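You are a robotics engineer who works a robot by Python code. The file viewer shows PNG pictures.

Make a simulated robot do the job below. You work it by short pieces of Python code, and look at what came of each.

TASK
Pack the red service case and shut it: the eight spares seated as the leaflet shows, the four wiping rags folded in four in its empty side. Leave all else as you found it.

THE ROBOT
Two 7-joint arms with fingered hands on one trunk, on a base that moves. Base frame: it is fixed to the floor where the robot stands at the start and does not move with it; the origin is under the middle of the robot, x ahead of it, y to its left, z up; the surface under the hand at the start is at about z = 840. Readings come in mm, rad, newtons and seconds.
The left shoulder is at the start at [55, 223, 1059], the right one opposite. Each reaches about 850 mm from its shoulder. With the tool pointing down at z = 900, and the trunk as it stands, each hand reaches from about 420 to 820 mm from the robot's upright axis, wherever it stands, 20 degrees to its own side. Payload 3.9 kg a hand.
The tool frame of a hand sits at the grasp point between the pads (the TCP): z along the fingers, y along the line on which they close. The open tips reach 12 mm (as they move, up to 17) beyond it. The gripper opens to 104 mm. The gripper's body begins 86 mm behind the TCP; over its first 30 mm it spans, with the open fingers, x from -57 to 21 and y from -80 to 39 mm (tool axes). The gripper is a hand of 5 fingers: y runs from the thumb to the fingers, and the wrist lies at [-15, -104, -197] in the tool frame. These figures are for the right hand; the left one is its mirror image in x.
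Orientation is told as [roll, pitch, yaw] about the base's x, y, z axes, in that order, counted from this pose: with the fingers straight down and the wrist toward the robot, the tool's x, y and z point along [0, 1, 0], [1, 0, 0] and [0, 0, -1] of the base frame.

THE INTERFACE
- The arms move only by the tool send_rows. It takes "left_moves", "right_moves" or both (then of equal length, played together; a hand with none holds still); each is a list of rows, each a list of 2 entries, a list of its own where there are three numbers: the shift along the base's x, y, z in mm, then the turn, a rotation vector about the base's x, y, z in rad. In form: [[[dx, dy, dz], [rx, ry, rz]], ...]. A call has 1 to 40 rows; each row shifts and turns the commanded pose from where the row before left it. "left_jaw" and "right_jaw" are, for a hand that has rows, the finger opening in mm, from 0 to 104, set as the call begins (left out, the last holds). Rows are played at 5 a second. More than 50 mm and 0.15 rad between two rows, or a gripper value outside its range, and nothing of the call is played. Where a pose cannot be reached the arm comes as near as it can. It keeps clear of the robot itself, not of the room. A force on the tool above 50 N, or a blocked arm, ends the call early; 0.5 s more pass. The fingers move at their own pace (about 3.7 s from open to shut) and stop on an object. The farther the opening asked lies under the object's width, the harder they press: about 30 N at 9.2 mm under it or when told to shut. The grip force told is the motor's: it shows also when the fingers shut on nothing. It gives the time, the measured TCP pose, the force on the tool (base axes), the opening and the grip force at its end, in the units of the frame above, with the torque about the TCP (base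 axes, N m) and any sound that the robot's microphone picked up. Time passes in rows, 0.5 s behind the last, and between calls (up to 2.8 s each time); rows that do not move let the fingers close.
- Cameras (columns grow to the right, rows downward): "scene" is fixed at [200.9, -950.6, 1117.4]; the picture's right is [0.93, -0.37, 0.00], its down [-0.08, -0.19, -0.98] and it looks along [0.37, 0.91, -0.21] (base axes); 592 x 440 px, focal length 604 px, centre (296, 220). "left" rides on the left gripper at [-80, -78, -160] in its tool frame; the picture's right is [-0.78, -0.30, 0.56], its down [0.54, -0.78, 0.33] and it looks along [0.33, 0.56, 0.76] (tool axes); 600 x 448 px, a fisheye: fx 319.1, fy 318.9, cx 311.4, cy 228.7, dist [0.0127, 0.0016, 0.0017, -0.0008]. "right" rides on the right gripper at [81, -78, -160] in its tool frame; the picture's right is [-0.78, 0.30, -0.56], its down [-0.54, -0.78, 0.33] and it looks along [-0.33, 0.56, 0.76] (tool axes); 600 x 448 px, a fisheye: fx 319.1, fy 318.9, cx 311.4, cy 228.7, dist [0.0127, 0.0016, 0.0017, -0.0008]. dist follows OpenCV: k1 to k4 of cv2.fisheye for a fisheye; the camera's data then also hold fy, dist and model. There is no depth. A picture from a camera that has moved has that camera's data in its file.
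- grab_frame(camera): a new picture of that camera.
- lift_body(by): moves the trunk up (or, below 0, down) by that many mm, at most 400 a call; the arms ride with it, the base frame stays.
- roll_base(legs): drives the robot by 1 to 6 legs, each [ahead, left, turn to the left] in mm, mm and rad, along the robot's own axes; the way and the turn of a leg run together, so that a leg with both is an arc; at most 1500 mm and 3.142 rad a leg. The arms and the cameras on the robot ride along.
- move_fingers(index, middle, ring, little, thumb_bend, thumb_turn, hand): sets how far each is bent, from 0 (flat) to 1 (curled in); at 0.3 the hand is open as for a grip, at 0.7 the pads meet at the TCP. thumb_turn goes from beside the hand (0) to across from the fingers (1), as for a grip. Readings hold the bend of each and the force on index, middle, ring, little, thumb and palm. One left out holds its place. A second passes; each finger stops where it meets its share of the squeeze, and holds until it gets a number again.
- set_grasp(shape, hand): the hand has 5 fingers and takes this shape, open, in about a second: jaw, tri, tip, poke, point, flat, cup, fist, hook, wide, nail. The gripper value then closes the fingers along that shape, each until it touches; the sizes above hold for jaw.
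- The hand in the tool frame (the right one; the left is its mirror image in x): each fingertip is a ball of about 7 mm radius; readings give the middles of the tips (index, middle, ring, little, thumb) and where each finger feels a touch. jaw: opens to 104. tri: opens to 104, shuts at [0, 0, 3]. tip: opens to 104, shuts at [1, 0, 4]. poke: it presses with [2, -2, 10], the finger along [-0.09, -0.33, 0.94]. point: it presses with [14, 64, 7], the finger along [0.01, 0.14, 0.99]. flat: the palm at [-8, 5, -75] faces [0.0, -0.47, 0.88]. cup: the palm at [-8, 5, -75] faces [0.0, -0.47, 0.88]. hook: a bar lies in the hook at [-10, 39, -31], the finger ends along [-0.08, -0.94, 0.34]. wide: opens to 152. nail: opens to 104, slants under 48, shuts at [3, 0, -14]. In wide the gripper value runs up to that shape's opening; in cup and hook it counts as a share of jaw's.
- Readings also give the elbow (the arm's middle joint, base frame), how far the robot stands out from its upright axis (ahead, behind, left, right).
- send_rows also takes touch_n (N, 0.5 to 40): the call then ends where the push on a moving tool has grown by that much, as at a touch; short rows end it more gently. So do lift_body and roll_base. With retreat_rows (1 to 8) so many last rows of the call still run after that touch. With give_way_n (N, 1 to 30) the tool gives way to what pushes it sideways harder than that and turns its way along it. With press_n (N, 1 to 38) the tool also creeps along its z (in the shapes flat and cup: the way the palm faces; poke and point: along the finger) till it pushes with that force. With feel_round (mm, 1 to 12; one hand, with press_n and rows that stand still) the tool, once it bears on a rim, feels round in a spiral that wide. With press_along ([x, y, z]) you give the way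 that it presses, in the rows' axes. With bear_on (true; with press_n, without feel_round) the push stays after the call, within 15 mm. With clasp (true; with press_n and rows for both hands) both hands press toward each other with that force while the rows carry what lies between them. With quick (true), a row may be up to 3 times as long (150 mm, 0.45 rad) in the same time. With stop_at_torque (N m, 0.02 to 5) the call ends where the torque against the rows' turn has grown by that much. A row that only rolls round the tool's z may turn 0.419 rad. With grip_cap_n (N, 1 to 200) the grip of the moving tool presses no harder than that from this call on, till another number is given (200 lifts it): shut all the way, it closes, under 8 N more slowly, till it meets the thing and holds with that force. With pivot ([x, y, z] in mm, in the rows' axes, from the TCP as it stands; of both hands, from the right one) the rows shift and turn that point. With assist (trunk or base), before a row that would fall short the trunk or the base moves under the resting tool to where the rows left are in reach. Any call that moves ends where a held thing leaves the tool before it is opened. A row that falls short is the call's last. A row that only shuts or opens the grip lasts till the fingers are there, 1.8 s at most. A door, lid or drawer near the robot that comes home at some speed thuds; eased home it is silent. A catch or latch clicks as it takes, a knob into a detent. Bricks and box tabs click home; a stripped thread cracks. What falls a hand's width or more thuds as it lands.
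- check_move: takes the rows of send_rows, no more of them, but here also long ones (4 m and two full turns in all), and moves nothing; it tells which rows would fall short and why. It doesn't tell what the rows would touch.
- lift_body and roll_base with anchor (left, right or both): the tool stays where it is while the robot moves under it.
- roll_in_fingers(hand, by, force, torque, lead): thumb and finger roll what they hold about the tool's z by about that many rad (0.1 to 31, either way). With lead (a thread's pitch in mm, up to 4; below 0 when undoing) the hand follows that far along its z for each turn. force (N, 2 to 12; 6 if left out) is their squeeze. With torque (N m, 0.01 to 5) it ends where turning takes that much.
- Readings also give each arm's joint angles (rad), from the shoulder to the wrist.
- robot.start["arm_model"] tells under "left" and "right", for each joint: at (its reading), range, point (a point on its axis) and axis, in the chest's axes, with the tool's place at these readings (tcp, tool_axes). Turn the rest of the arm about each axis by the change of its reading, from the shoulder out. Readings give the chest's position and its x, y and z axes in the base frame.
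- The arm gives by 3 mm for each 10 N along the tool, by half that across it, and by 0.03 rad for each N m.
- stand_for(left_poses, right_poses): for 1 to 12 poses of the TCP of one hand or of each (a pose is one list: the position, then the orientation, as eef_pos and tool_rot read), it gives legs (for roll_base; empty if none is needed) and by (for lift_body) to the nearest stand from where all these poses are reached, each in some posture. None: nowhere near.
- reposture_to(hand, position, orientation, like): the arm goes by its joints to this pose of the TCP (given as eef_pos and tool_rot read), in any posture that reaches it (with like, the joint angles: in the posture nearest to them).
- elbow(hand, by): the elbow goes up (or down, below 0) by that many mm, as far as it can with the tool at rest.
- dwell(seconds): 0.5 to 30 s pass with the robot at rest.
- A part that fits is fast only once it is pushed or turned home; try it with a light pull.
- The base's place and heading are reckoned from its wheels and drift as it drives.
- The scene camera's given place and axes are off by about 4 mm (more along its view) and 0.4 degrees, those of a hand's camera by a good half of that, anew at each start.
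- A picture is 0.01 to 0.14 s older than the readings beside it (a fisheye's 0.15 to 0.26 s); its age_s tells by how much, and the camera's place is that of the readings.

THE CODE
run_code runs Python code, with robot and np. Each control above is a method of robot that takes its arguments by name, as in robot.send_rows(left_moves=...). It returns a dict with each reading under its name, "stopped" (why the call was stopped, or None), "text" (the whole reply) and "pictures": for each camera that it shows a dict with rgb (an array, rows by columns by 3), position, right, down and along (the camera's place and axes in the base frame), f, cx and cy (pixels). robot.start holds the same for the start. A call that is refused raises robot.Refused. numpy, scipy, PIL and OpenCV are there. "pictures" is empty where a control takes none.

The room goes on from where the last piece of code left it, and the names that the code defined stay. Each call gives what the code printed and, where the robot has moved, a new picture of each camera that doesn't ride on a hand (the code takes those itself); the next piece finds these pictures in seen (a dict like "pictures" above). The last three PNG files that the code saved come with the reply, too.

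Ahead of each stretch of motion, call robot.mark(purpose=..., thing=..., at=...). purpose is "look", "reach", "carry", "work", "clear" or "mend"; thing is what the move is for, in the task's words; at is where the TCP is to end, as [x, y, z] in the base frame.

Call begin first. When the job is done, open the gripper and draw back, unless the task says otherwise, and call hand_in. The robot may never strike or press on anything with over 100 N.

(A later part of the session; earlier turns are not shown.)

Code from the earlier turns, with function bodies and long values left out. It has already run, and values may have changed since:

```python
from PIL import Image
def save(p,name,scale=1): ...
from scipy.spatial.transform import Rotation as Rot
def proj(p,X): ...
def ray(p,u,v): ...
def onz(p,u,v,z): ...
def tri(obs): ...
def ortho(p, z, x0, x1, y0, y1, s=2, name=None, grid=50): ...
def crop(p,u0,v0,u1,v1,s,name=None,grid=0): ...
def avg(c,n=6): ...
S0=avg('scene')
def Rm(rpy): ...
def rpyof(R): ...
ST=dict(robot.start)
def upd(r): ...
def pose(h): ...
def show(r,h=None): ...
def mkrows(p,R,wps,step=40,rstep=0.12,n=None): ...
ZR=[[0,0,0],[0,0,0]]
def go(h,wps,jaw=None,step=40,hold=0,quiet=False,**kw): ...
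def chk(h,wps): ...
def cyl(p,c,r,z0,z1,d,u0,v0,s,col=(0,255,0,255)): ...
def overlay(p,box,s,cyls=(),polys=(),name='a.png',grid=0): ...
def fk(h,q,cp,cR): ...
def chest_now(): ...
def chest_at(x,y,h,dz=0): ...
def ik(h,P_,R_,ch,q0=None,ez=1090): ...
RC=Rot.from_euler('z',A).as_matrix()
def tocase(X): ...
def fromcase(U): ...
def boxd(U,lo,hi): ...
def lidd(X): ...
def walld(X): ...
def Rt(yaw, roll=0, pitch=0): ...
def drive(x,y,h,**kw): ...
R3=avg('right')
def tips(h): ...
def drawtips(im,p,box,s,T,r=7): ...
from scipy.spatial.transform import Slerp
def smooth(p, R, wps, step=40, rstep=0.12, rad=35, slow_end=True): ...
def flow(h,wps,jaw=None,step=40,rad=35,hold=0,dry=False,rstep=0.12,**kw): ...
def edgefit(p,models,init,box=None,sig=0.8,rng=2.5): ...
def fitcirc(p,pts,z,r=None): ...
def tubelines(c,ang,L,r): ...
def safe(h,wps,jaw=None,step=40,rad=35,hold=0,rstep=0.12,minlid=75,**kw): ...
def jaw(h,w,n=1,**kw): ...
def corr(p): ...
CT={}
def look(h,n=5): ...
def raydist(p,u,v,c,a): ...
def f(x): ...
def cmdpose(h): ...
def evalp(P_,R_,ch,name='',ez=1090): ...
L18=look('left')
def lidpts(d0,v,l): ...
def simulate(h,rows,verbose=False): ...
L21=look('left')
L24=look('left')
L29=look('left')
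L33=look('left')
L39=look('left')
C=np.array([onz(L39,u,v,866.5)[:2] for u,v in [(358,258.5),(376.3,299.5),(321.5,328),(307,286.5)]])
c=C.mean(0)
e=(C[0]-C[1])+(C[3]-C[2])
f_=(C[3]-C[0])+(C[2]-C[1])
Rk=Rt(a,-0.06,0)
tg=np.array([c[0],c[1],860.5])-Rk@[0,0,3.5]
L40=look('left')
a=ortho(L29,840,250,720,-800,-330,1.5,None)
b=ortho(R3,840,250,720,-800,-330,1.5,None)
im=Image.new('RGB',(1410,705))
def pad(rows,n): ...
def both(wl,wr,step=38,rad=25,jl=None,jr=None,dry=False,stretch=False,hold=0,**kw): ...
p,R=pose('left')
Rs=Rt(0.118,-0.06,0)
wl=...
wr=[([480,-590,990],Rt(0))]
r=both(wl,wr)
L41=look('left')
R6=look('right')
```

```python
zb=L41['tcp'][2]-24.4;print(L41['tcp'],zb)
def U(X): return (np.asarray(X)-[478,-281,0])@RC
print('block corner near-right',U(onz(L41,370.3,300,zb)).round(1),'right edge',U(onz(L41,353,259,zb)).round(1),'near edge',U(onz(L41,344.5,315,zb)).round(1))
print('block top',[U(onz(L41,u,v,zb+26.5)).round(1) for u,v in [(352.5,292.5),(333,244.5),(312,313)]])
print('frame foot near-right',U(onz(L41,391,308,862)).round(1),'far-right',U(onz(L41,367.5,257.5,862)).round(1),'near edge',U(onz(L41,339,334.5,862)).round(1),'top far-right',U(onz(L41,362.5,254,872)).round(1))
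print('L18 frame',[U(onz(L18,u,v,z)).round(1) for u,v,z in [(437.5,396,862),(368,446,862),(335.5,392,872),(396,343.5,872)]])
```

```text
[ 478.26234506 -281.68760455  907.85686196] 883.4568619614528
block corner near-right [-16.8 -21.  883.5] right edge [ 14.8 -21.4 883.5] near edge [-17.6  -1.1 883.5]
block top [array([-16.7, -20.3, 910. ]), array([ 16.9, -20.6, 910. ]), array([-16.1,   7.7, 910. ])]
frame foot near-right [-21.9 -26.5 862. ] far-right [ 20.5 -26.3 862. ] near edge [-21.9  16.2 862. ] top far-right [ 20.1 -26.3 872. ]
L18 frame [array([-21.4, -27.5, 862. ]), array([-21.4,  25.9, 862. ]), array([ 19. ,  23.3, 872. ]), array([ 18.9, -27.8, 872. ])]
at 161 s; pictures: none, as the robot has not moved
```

```python
look('left',1);p,R=pose('left')
r=go('left',[(p+[-0.5,-0.7,-8],None,10),(p+[-0.5,-0.7,-23.5],None,3)],touch_n=3.5)
L42=look('left');crop(L42,270,220,410,350,6,'b.png',10)
S2=avg('scene',3);crop(S2,250,210,370,300,7,'c.png',10)
```

```text
t 163.1 stopped: stopped in row 5 (left hand): the force on the tool changed by as much as was asked; the commanded pose now lies on the row's line, as far along as the tool got
left pos [ 478.3 -281.8  896.1] rot [-0.056 -0.002  0.115] F [-0.1, -0.7, 1.3] w 28.5 gf 12.2 ff [5.7, 5.7, 0.1, 0.0, 11.3, 0.0]
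   q [1.95, -0.311, -1.639, 1.518, 1.201, -1.717, 2.082] elb [465.0, 22.0, 1126.0]
  >> left joints allow a turn about the tool's z of: [3.142, -0.175]
  >> stopped in row 5 (left hand): the force on the tool changed by as much as was asked; the commanded pose now lies on the row's line, as far along as the tool got
at 163 s; pictures: scene, b.png, c.png
```

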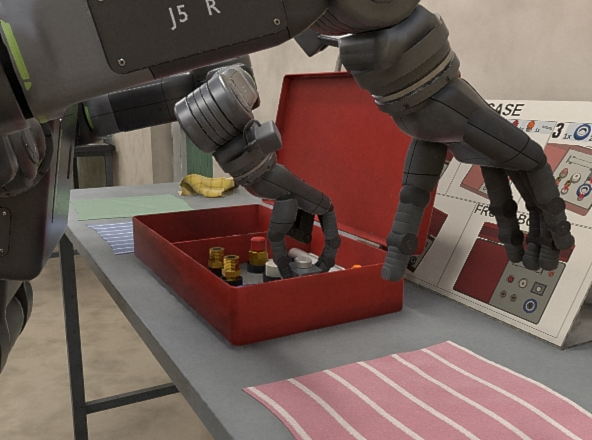

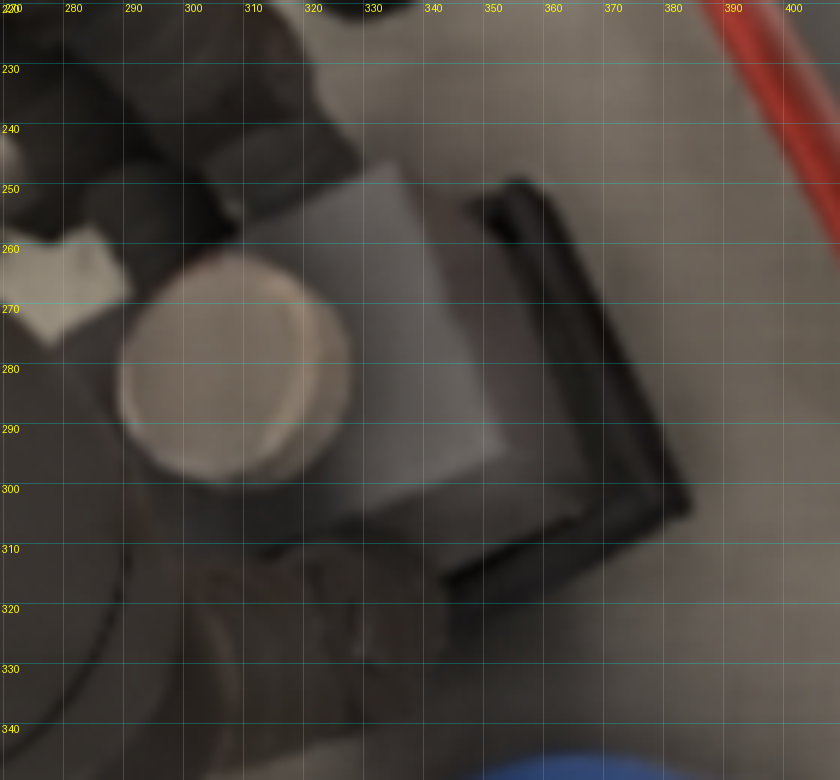

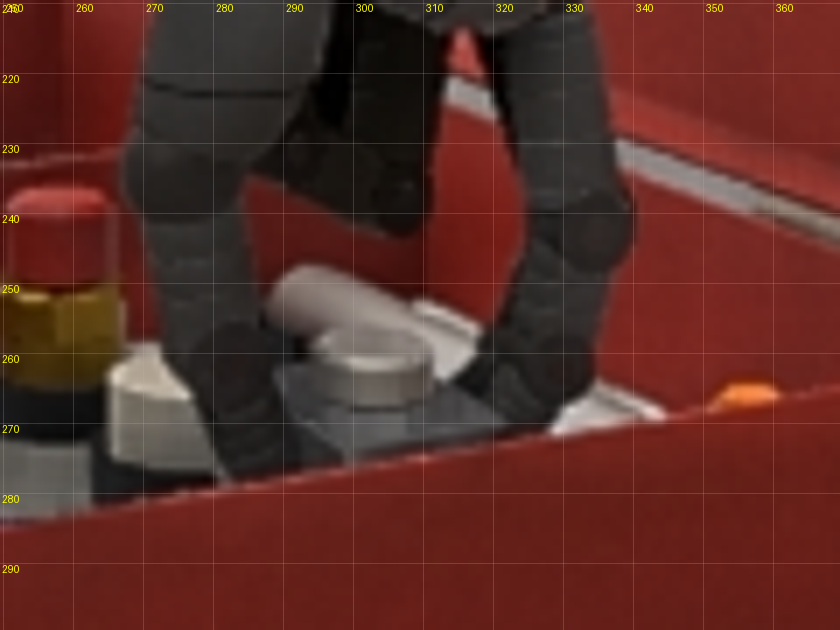

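```python
zb=L42['tcp'][2]-24.4
print('block',U(onz(L42,368.5,303.5,zb)).round(1),U(onz(L42,347,254,zb)).round(1),'top',[U(onz(L42,u,v,zb+26.5)).round(1) for u,v in [(354,295),(335,246)]],'frame',U(onz(L42,385.3,305,862)).round(1),U(onz(L42,356,249,872)).round(1))
look('left',1);p,R=pose('left')
r=go('left',[(p+[0,-2.5,0.5],None,3),(p+[0,-2.5,-11],None,2.5)],touch_n=4)
L43=look('left');crop(L43,270,220,410,350,6,'b.png',10)
```

```text
block [-18.1 -19.1 871.6] [ 20.6 -19.1 871.6] top [array([-18.3, -20.7, 898.1]), array([ 15.4, -21.5, 898.1])] frame [-21.4 -26.5 862. ] [ 20.  -26.4 872. ]
t 165.2 stopped: stopped in row 6 (left hand): the force on the tool changed by as much as was asked; the commanded pose now lies on the row's line, as far along as the tool got
left pos [ 478.1 -283.6  886.3] rot [-0.058 -0.002  0.115] F [-0.6, 0.2, 1.2] w 28.0 gf 12.1 ff [6.1, 4.5, 0.0, 0.0, 10.8, 0.0]
   q [1.932, -0.318, -1.656, 1.513, 1.185, -1.709, 2.089] elb [465.0, 20.0, 1121.0]
  >> left joints allow a turn about the tool's z of: [3.142, -0.175]
  >> stopped in row 6 (left hand): the force on the tool changed by as much as was asked; the commanded pose now lies on the row's line, as far along as the tool got
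at 165 s; pictures: scene, b.png
```

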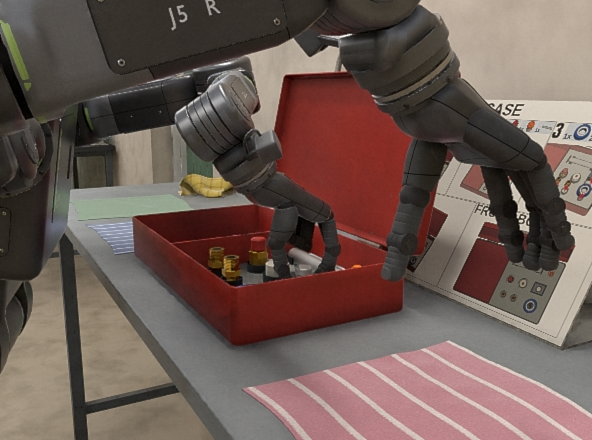

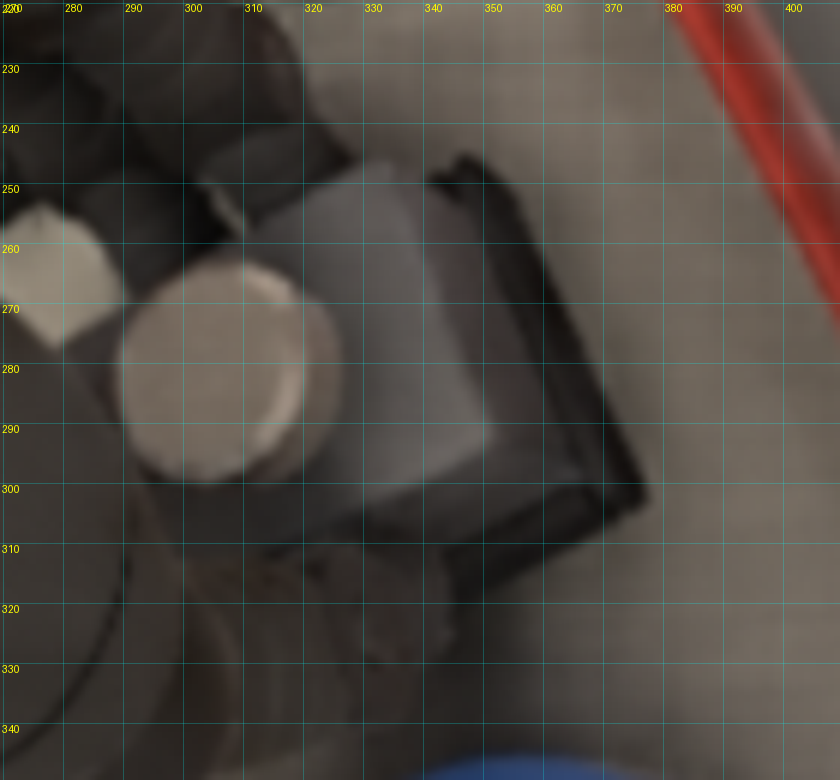

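```python
robot.mark(purpose='clear',thing='grey block spare',at=[470,-200,990])
jaw('left',44)
look('left',1);p,R=pose('left')
r=safe('left',[(p+[0,0,35],None),([472,-255,965],Rt(-0.1)),([470,-140,1000],Rt(-0.45))],step=25,rad=20)
L44=look('left');save(L44,'a.png',2)
ortho(L44,880,330,620,-370,-60,3.3,'b.png',0)
```

```text
t 166.8 stopped: None
left pos [ 478.  -284.4  886.1] rot [-0.056 -0.002  0.115] F [-0.3, -0.2, 0.2] w 43.0 gf 0.1 ff [0.0, 0.0, 0.0, 0.0, 0.0, 0.0]
   q [1.93, -0.319, -1.656, 1.511, 1.183, -1.709, 2.089] elb [464.0, 19.0, 1120.0]
  >> left joints allow a turn about the tool's z of: [3.142, -0.175]
[[-8.5, 30.0, 4.5], [7.8, 29.5, 4.6], [25.4, -5.8, -58.0], [36.2, -7.5, -62.2], [-0.3, -30.0, 3.2]]
t 169.1 stopped: None
left pos [ 469.5 -139.9 1000.2] rot [-0.003 -0.003 -0.45 ] F [0.1, -0.4, 0.0] w 43.0 gf 0.1 ff [0.0, 0.0, 0.0, 0.1, 0.0, 0.1]
   q [2.133, 0.265, -1.449, 2.084, 1.375, -1.548, 1.548] elb [488.0, 206.0, 1189.0]
  >> left joints allow a turn about the tool's z of: [4.014, -1.92]
at 169 s; pictures: scene, a.png, b.png
```

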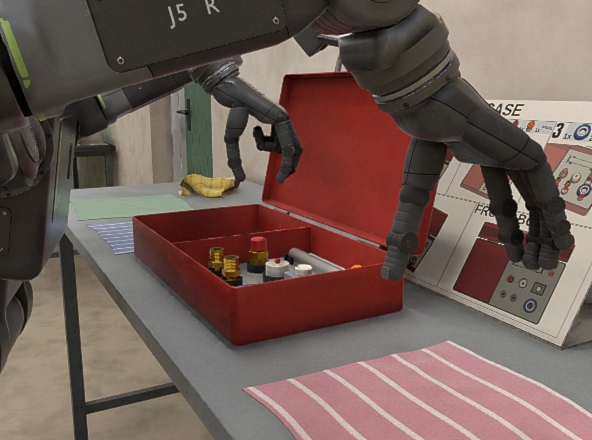

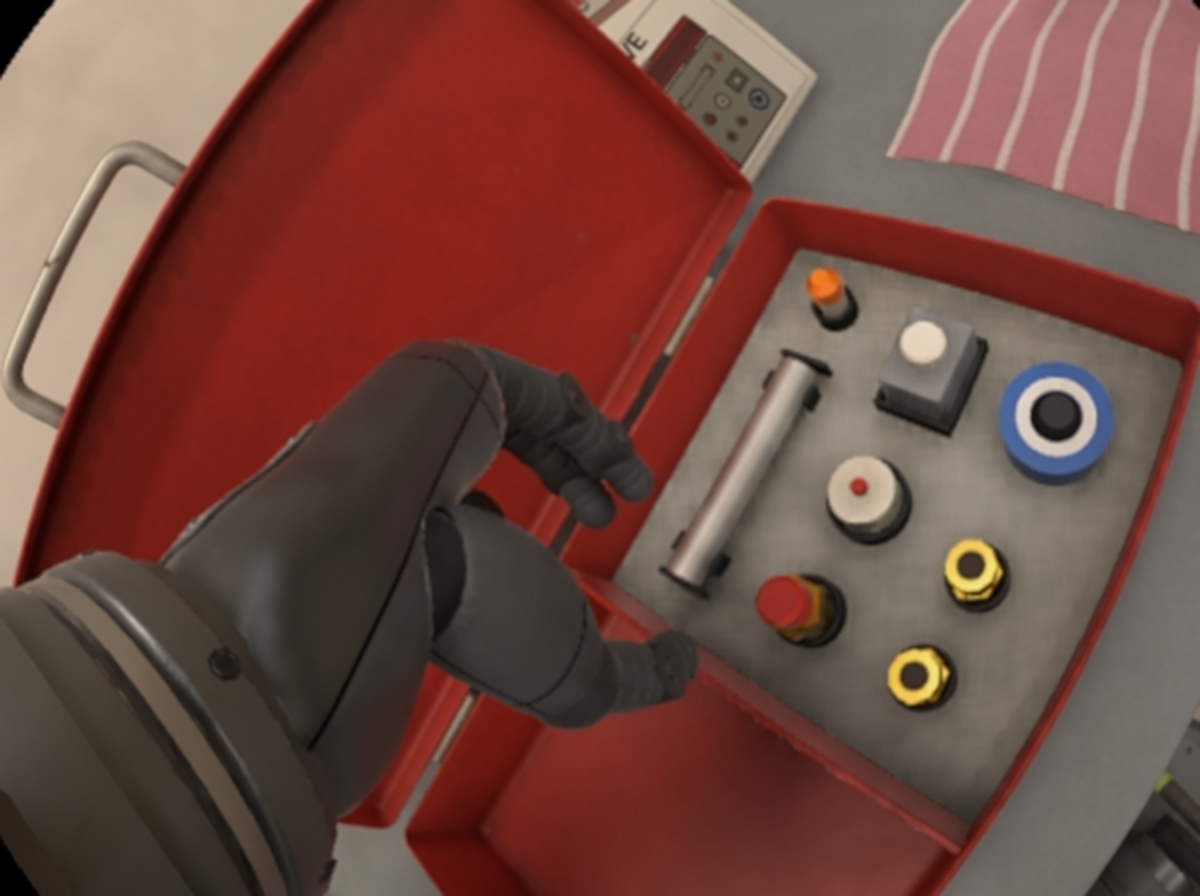

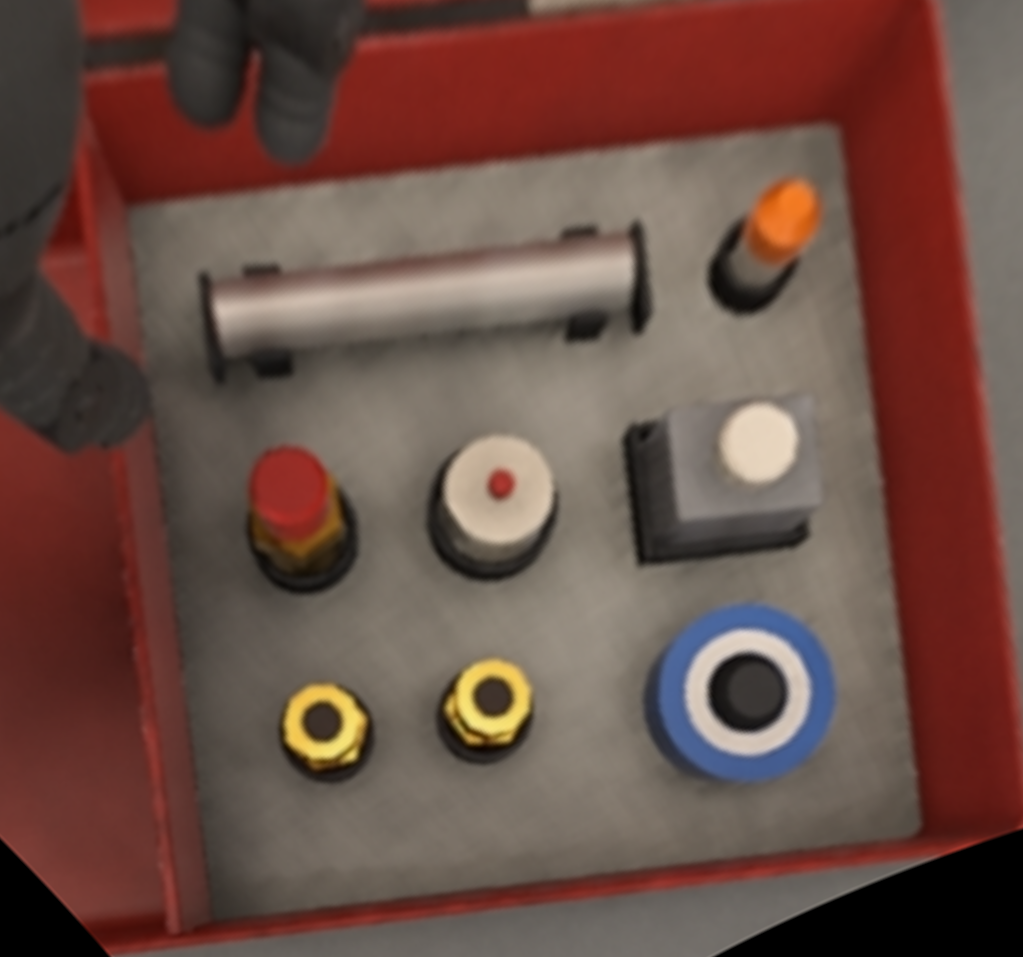

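```python
PK=np.array([onz(R6,u,v,841.5)[:2] for u,v in [(27,364.5),(145.5,142.5),(326.5,244.5),(275.5,445.5)]]);print(PK.round(),np.linalg.norm(PK-np.roll(PK,1,0),axis=1).round())
print([onz(L33,u,v,841.5)[:2].round() for u,v in [(523.5,83),(319,84)]],[onz(L24,u,v,841.5)[:2].round() for u,v in [(578,200),(376,128.5),(445.5,58),(585.5,96.5)]])
lp=[[370,-470,855,0,0,-0.6],[480,-460,970,0,0,-0.6],[575,-450,860,0,0,-0.6],[430,0,900,0,0,0]]
rp=[[390,-670,855,0,0,0.4],[500,-660,970,0,0,0.4],[595,-652,860,0,0,0.4]]
print(robot.stand_for(left_poses=lp,right_poses=rp)['text'])
for st in [(10,-260,-0.45),(0,-330,-0.3),(-20,-400,-0.2)]:
    print(st);ch=chest_at(*st)
    for h,ps,q0 in (('left',lp,np.array([1.9,0.5,-1.4,1.9,1.2,-1.5,1.0])),('right',rp,np.array(ST['right_joint angles']))):
        for x in ps:
            q,e,pts=ik(h,np.array(x[:3],float),Rm(x[3:]),ch,q0,1130);print(' ',h,x[:3],'err %.0f'%e,q.round(2),pts[3].round(),'to cam %.0f'%np.linalg.norm(np.linspace(pts[3],pts[5],8)-S0['position'],axis=1).min())
```

```text
[[ 344. -445.]
 [ 598. -420.]
 [ 623. -674.]
 [ 372. -695.]] [252. 255. 255. 251.]
[array([ 345., -445.]), array([ 593., -423.])] [array([ 345., -447.]), array([ 592., -423.]), array([ 615., -667.]), array([ 372., -690.])]
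legs: [[0.0, -300.0, 0.0]]
by: 100.0
(10, -260, -0.45)
  left [370, -470, 855] err 0 [ 1.96  0.25 -1.81  2.12  1.03 -1.43  1.82] [ 468. -164. 1129.] to cam 563
  left [480, -460, 970] err 0 [ 1.96  0.46 -1.49  1.87  1.2  -1.49  1.28] [ 478.  -97. 1130.] to cam 599
  left [575, -450, 860] err 0 [ 1.99  0.49 -1.93  1.68  1.15 -1.01  1.23] [ 478.  -85. 1129.] to cam 647
  left [430, 0, 900] err 33 [ 1.41  2.17 -1.15  2.46  1.44 -1.11  0.85] [ 138.  239. 1120.] to cam 1005
  right [390, -670, 855] err 0 [ 2.11  0.98 -2.1   1.85  1.78 -0.68 -0.1 ] [  16. -803. 1124.] to cam 194
  right [500, -660, 970] err 0 [-1.1   2.47  1.4   1.37  1.92 -1.01 -0.19] [ 112. -766. 1140.] to cam 199
  right [595, -652, 860] err 69 [-1.1   2.52  1.03  1.42  2.02 -0.45 -0.24] [ 125. -761. 1135.] to cam 200
(0, -330, -0.3)
  left [370, -470, 855] err 0 [ 1.96  0.32 -1.81  2.22  0.99 -1.36  1.73] [ 440. -145. 1129.] to cam 563
  left [480, -460, 970] err 0 [ 1.96  0.49 -1.49  1.91  1.24 -1.41  1.17] [ 437.  -90. 1130.] to cam 599
  left [575, -450, 860] err 0 [ 1.99  0.48 -1.93  1.68  1.19 -0.94  1.09] [ 437.  -90. 1129.] to cam 647
  left [430, 0, 900] err 0 [ 1.31  2.11 -1.14  2.43  1.29 -0.97  0.83] [  76.  185. 1128.] to cam 974
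  right [390, -670, 855] err 0 [ 2.19  1.1  -2.16  2.08  1.48 -0.7   0.32] [  47. -876. 1123.] to cam 144
  right [500, -660, 970] err 0 [-1.09  2.32  1.44  1.63  1.73 -1.03  0.12] [ 137. -842. 1134.] to cam 127
  right [595, -652, 860] err 0 [ 1.98  0.51 -2.04  1.23  1.97 -0.68 -0.11] [ 219. -783. 1124.] to cam 169
(-20, -400, -0.2)
  left [370, -470, 855] err 0 [ 1.98  0.47 -1.84  2.29  0.97 -1.25  1.59] [ 392. -123. 1129.] to cam 563
  left [480, -460, 970] err 0 [ 1.97  0.58 -1.51  1.93  1.29 -1.32  1.01] [ 382.  -89. 1130.] to cam 599
  left [575, -450, 860] err 0 [ 1.99  0.52 -1.95  1.65  1.28 -0.85  0.91] [ 388. -105. 1129.] to cam 647
  left [430, 0, 900] err 0 [ 1.19  1.99 -1.06  2.19  1.41 -0.89  0.58] [  46.  127. 1128.] to cam 974
  right [390, -670, 855] err 0 [ 2.16  1.07 -2.11  2.2   1.26 -0.77  0.67] [  93. -935. 1124.] to cam 91
  right [500, -660, 970] err 0 [-1.09  2.33  1.47  1.72  1.6  -1.05  0.35] [ 169. -895. 1134.] to cam 66
  right [595, -652, 860] err 0 [ 1.98  0.54 -2.01  1.34  1.76 -0.69  0.17] [ 238. -835. 1125.] to cam 122
at 169 s; pictures: scene
```

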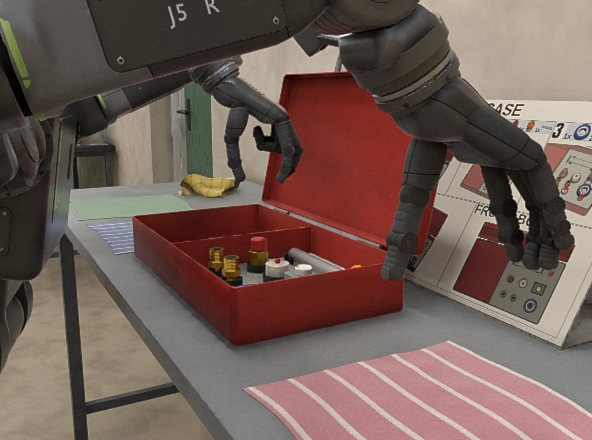

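```python
robot.mark(purpose='reach',thing='pink wiping rag',at=[380,-474,852])
drive(0,-320,-0.3,anchor='both')
r=upd(robot.set_grasp(shape='tri',hand='right'))
R7=look('right');save(R7,'a.png',2)
box=(230,170,330,420);im=crop(R7,*box,4);drawtips(im,R7,box,4,tips('right')[[0,1,4]]).save('b.png')
L45=look('left');ortho(L45,841.5,300,680,-720,-300,2,'c.png')
```

```text
t 175.8 stopped: None
left pos [ 470.8 -126.9  999.4] rot [ 0.     0.    -0.445] F [0.1, -0.3, 0.4] w 43.0 gf 0.1 ff [0.0, 0.0, 0.0, 0.0, 0.1, 0.0]
   q [2.025, 1.471, -1.337, 2.269, 1.538, -1.445, 0.668] elb [255.0, 179.0, 1080.0]
right pos [ 483.7 -577.8  992.4] rot [0.    0.    0.009] F [0.2, -0.1, 0.0] w 103.8 gf 0.0 ff [0.0, 0.1, 0.0, 0.0, 0.0, 0.0]
   q [-0.614, 2.559, 0.932, 1.831, 1.672, -0.846, 0.901] elb [134.0, -763.0, 1255.0]
[-1.8, -314.6, -0.293] [14.3, -318.1, 1065.5]
at 177 s; pictures: scene, a.png, b.png, c.png
```

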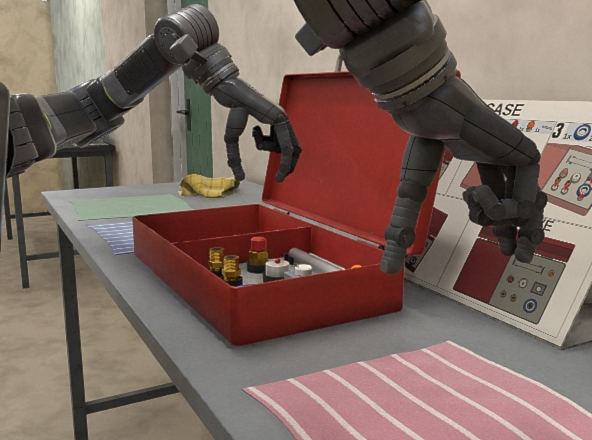

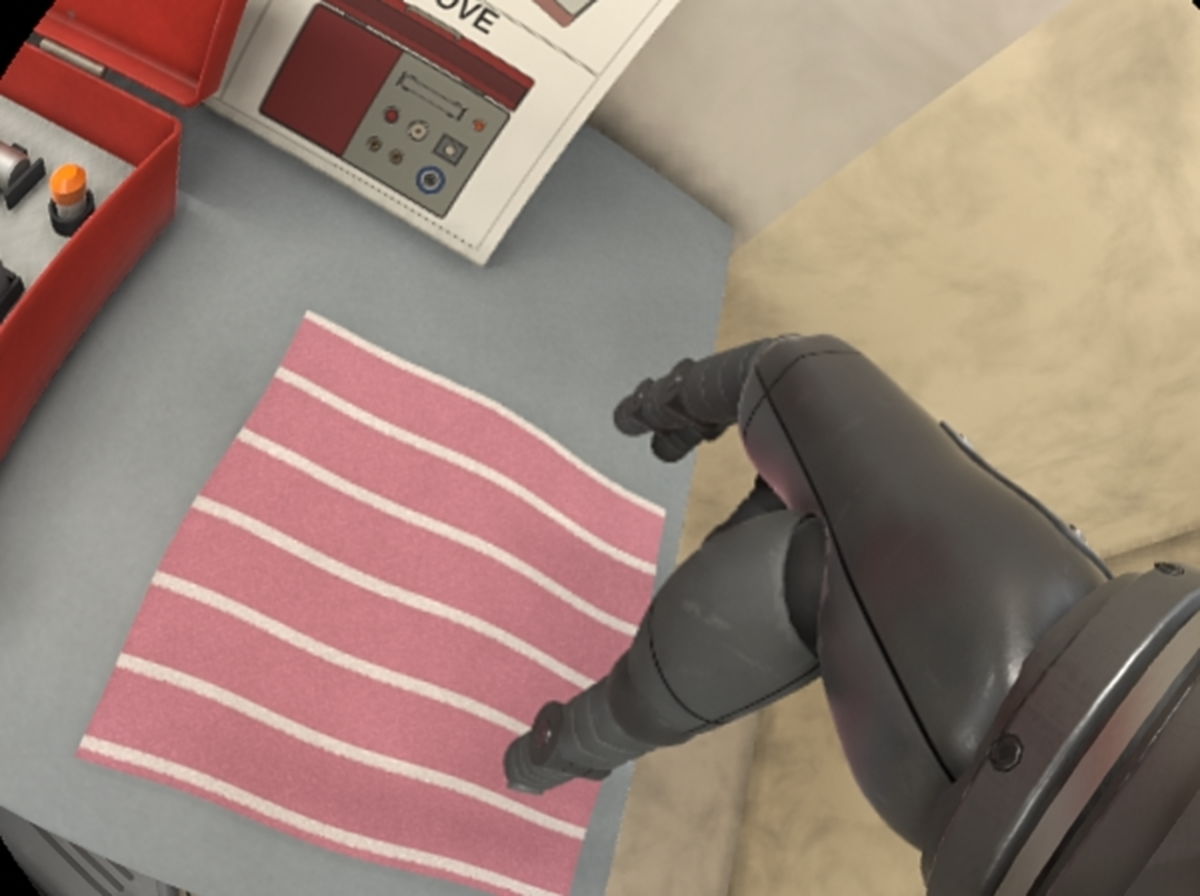

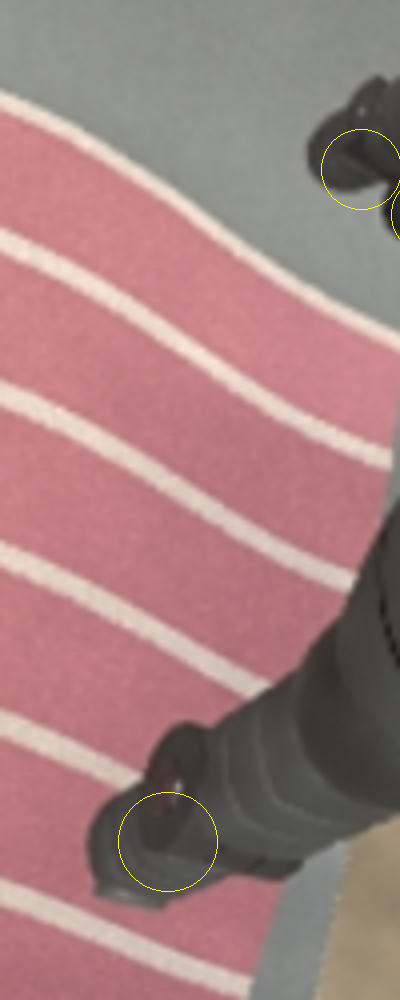

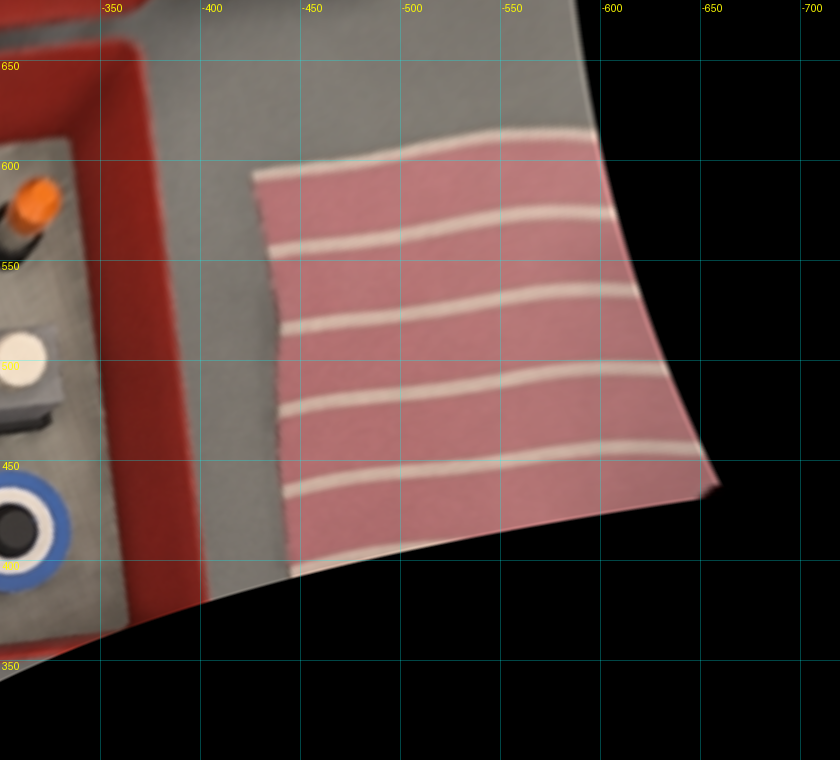

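```python
def corrR(p):
    if p.get('corr'): return p
    q=dict(p);q['cx']=p['cx']-1.7;q['cy']=p['cy']-0.5;q['position']=p['position']+1.9*p['right']+0.6*p['down'];q['corr']=True;return q
def look(h,n=4):
    p=avg(h,n);C=np.array([p['right'],p['down'],p['along']]).T
    R=Rot.from_matrix(C@CT[h][1].T).as_matrix();t=p['position']-R@CT[h][0]
    ST[h+'_eef_pos']=t.round(2).tolist();ST[h+'_tool_rot']=rpyof(R).round(4).tolist()
    p['tcp']=t;p['R']=R
    return corr(p) if h=='left' else corrR(p)
R7=corrR(R7);look('left',1);look('right',1)
print([onz(R7,u,v,841.5)[:2].round() for u,v in [(38.5,378),(153,154.5),(332.5,256)]])
def dirv(a): return np.array([np.cos(a),np.sin(a),0])
NL=np.array([345,-448,0.]);NR=np.array([372,-696,0.]);eu=dirv(0.1);ev=dirv(0.1+np.pi/2)
yl,yr=0.1-0.55,0.1+0.4
pl=NL+7*eu-14*ev+25*dirv(yl);pr=NR+7*eu+16*ev+25*dirv(yr);print(pl,pr)
Z=np.array([0,0,1.])
wl=[([430,-330,990],None),(pl+Z*930,Rt(yl)),(pl+Z*865,None)];wr=[(pr+Z*930,Rt(yr)),(pr+Z*865,None)]
wl2=wl+[(pl+Z*950+100*eu,None),(pl+Z*865+200*eu,None)];wr2=wr+[(pr+Z*950+100*eu,None),(pr+Z*865+200*eu,None)]
for h,w in (('left',wl2),('right',wr2)): flow(h,w,dry=True)
both(wl,wr,dry=True,stretch=True)
```

```text
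[array([ 342., -451.]), array([ 595., -427.]), array([ 619., -679.])]
[ 375.87387455 -472.10536275    0.        ] [ 399.30725854 -667.39546097    0.        ]
sim gaps: arm-lid 114 cam-lid 217 hand-lid 80 wall 284; end elbow [ 443.  -94. 1079.] [ 1.79  0.42 -1.66  1.62  1.04 -1.21  1.17]
18 every row is in reach
sim gaps: arm-lid 381 cam-lid 305 hand-lid 276 wall 281; end elbow [ 199. -782. 1130.] [-1.13  2.55  1.06  1.29  2.09 -0.62 -0.31]
13 right hand would fall short: row 13 (row 13: joint 1, 2 at its end (1 is at the shoulder); short by 21.0 mm and 0.0 rad; another posture of the arm reaches the last pose; with assist the robot looks for a place from which the rows are in reach)
12 rows ok
sim gaps: arm-lid 129 cam-lid 272 hand-lid 100 wall 359; end elbow [ 439. -153. 1097.] [ 1.85  0.23 -1.67  2.11  1.   -1.56  1.76]
sim gaps: arm-lid 373 cam-lid 311 hand-lid 266 wall 397; end elbow [  49. -853. 1141.] [-0.85  2.07  0.87  1.98  1.74 -0.65 -0.  ]
at 177 s; pictures: scene
```

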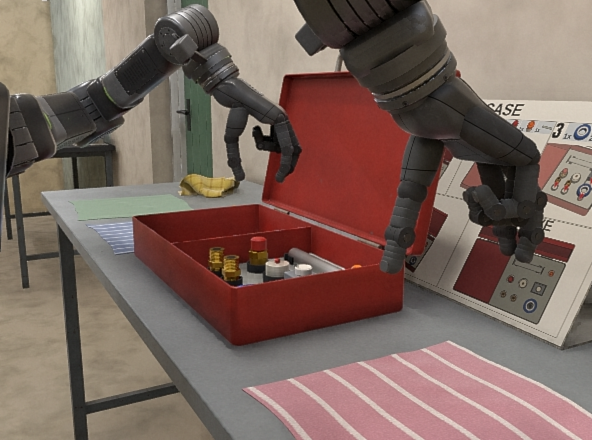

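```python
q,e,pts=ik('right',pr+Z*940,Rt(yr),chest_now(),np.array([1.5,1.1,-1.3,2.0,1.5,-1.0,0.3]),1040);print(q.round(2),e,pts[3].round())
robot.mark(purpose='reach',thing='pink wiping rag',at=[399,-667,853])
r=upd(robot.reposture_to(hand='right',position=(pr+Z*940).tolist(),orientation=[0,0,yr],like=q.tolist()));show(r,'right')
wr=[(pr+Z*865,None)];wr2=wr+[(pr+Z*950+100*eu,None),(pr+Z*865+200*eu,None)]
flow('right',wr2,dry=True)
```

```text
[ 1.54  1.11 -1.09  1.95  1.59 -1.25  0.04] 0.000310709370886435 [  59. -861. 1040.]
t 181.4 stopped: None
right pos [ 400.6 -666.6  940.7] rot [-0.002 -0.002  0.501] F [-0.3, -0.1, -0.2] w 102.2 gf 0.0 ff [0.0, 0.0, 0.0, 0.0, 0.0, 0.0]
   q [1.511, 1.089, -1.04, 1.957, 1.571, -1.274, 0.052] elb [63.0, -862.0, 1034.0]
sim gaps: arm-lid 368 cam-lid 305 hand-lid 281 wall 282; end elbow [ 220. -767. 1009.] [ 1.52  0.52 -1.16  1.13  1.44 -1.14 -0.27]
9 every row is in reach
at 181 s; pictures: scene
```

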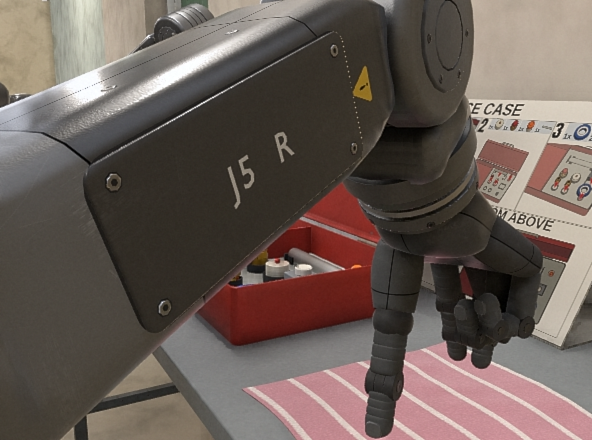

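```python
look('left',1);look('right',1)
r=both(wl,wr,stretch=True,jl=38,jr=38)
def duo(name='a.png',box=(200,150,460,420),s=2.7):
    global LL,RR
    LL=look('left');RR=look('right');a=crop(LL,*box,s);bx=(600-box[2],box[1],600-box[0],box[3]);b=crop(RR,*bx,s)
    im=Image.new('RGB',(a.width*2,a.height));im.paste(a,(0,0));im.paste(b,(a.width,0));im.save(name)
def duofull(name='a.png'):
    global LL,RR
    LL=look('left');RR=look('right');im=Image.new('RGB',(1560,582))
    im.paste(Image.fromarray(LL['rgb']).resize((780,582),Image.LANCZOS),(0,0));im.paste(Image.fromarray(RR['rgb']).resize((780,582),Image.LANCZOS),(780,0));im.save(name)
def duoortho(z,x0,x1,y0,y1,s=1.8,name='b.png'):
    a=ortho(LL,z,x0,x1,y0,y1,s);b=ortho(RR,z,x0,x1,y0,y1,s);im=Image.new('RGB',(a.width*2+10,a.height));im.paste(a,(0,0));im.paste(b,(a.width+10,0));im.save(name)
duofull();duoortho(841.5,300,680,-750,-380)
print(tips('left').round(),tips('right').round())
```

```text
t 184.8 stopped: None
left pos [ 375.  -473.1  864.4] rot [-0.002  0.004 -0.454] F [-0.1, -0.3, 0.1] w 37.8 gf 0.1 ff [0.0, 0.0, 0.0, 0.0, 0.0, 0.0]
   q [1.843, 0.244, -1.669, 2.128, 0.997, -1.559, 1.758] elb [439.0, -152.0, 1098.0]
right pos [ 398.7 -667.5  864.5] rot [ 0.    -0.002  0.499] F [0.1, -0.1, -0.4] w 38.5 gf 0.0 ff [0.1, 0.1, 0.0, 0.0, 0.0, 0.0]
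   q [1.342, 1.124, -1.098, 1.997, 1.45, -1.103, 0.035] elb [46.0, -863.0, 1011.0]
  >> left joints allow a turn about the tool's z of: [4.363, -1.571]
  >> right joints allow a turn about the tool's z of: [2.793, -3.142]
[[ 394. -493.  860.]
 [ 402. -477.  860.]
 [ 380. -448.  921.]
 [ 384. -437.  927.]
 [ 351. -461.  861.]] [[ 417. -647.  861.]
 [ 426. -664.  861.]
 [ 404. -694.  921.]
 [ 409. -704.  926.]
 [ 374. -680.  862.]]
at 185 s; pictures: scene, a.png, b.png
```

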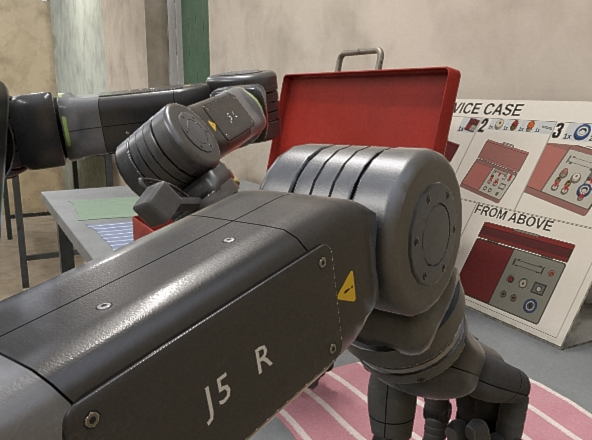

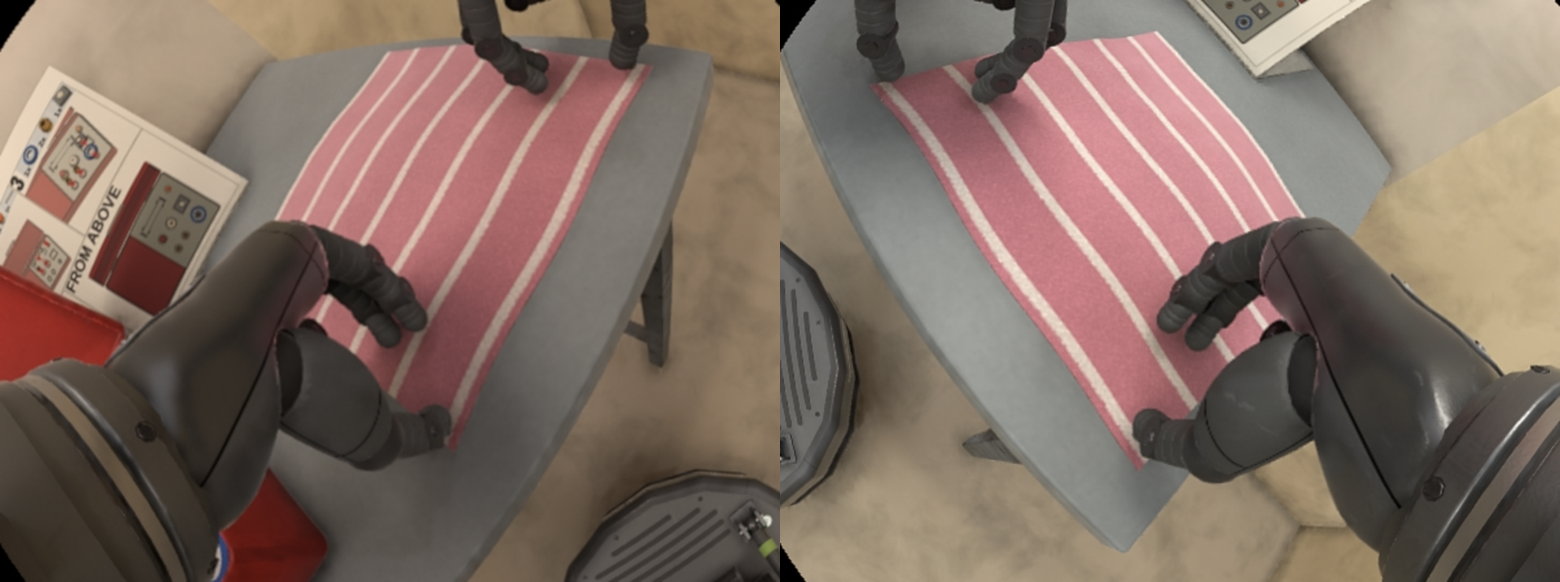

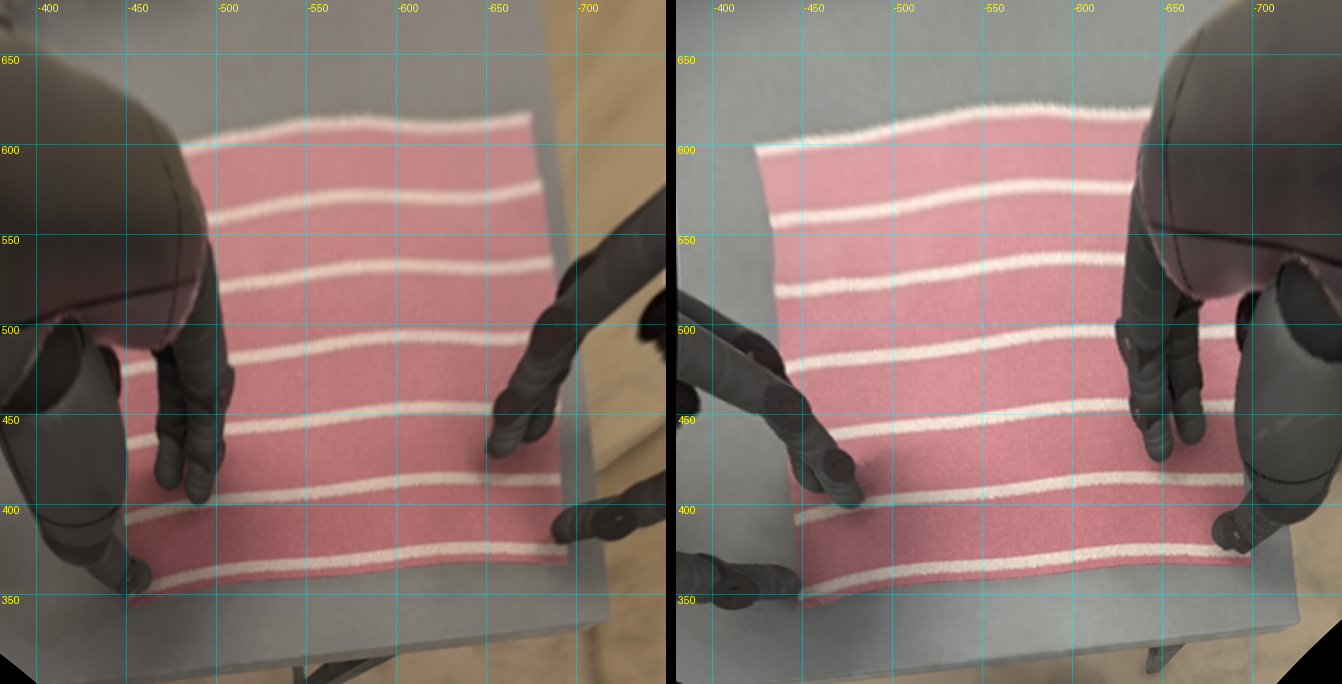

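```python
robot.mark(purpose='work',thing='pink wiping rag',at=[376,-472,853])
D=lambda *v:[list(map(float,v)),[0,0,0]]
r=upd(robot.send_rows(left_moves=[D(1,0,-5),D(0,0,-3.5),ZR,ZR,ZR,ZR],right_moves=[D(1,0,-5),D(0,0,-3.5),ZR,ZR,ZR,ZR],press_n=5));show(r)
print(tips('left').round(1),tips('right').round(1))
duo('a.png')
n=7
r=upd(robot.send_rows(left_moves=[D(*(dirv(yl)*16/n))]*n+[ZR]*2,right_moves=[D(*(dirv(yr)*16/n))]*n+[ZR]*2,press_n=5,left_jaw=0,right_jaw=0,grip_cap_n=25));show(r)
print(r['left_fingertips'],r['right_fingertips'])
duo('b.png');duofull('c.png')
```

```text
t 186.3 stopped: None
left pos [ 376.7 -473.3  852.6] rot [-0.003  0.    -0.452] F [-0.5, -0.3, 5.9] w 38.0 gf 0.1 ff [0.1, 0.0, 0.1, 0.0, 0.0, 0.0]
   q [1.819, 0.246, -1.689, 2.121, 0.958, -1.546, 1.761] elb [440.0, -152.0, 1089.0]
right pos [ 399.9 -666.9  852.7] rot [ 0.    -0.002  0.499] F [0.0, -0.2, 5.3] w 38.0 gf 0.0 ff [0.0, 0.0, 0.0, 0.0, 0.0, 0.0]
   q [1.318, 1.119, -1.107, 1.988, 1.429, -1.08, 0.03] elb [46.0, -862.0, 1007.0]
  >> left joints allow a turn about the tool's z of: [4.363, -1.571]
  >> right joints allow a turn about the tool's z of: [2.793, -3.142]
[[ 396.1 -493.1  848.5]
 [ 403.8 -476.9  849.5]
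 [ 381.3 -447.8  908.8]
 [ 385.8 -437.3  914.7]
 [ 352.3 -461.   849. ]] [[ 418.1 -646.2  849.5]
 [ 426.5 -661.7  848.7]
 [ 404.6 -692.8  908.9]
 [ 409.8 -703.2  913.8]
 [ 375.4 -679.   849.9]]
t 188.7 stopped: None
left pos [ 391.2 -479.6  852.3] rot [-0.002  0.003 -0.454] F [-0.2, -0.2, 2.6] w 0.0 gf 25.3 ff [0.1, 0.0, 0.0, 0.0, 0.0, 0.1]
   q [1.813, 0.25, -1.688, 2.068, 0.96, -1.517, 1.714] elb [440.0, -151.0, 1088.0]
right pos [ 413.7 -658.8  853.7] rot [-0.002 -0.005  0.499] F [-0.9, 1.0, 5.8] w 0.0 gf 25.0 ff [0.0, 0.0, 0.0, 0.0, 0.1, 0.1]
   q [1.33, 1.068, -1.11, 1.958, 1.407, -1.093, 0.045] elb [62.0, -858.0, 1003.0]
  >> left joints allow a turn about the tool's z of: [4.189, -1.571]
  >> right joints allow a turn about the tool's z of: [2.793, -2.967]
[[-10.0, 0.0, 3.1], [8.3, -0.4, 3.5], [25.5, -7.3, -57.8], [35.8, -8.1, -63.8], [-1.6, -1.2, 1.7]] [[8.6, 1.1, 4.8], [-9.2, 2.9, 4.6], [-24.1, -6.9, -60.7], [-36.4, -7.6, -66.2], [-0.9, -11.0, 3.8]]
at 189 s; pictures: scene, a.png, b.png, c.png
```

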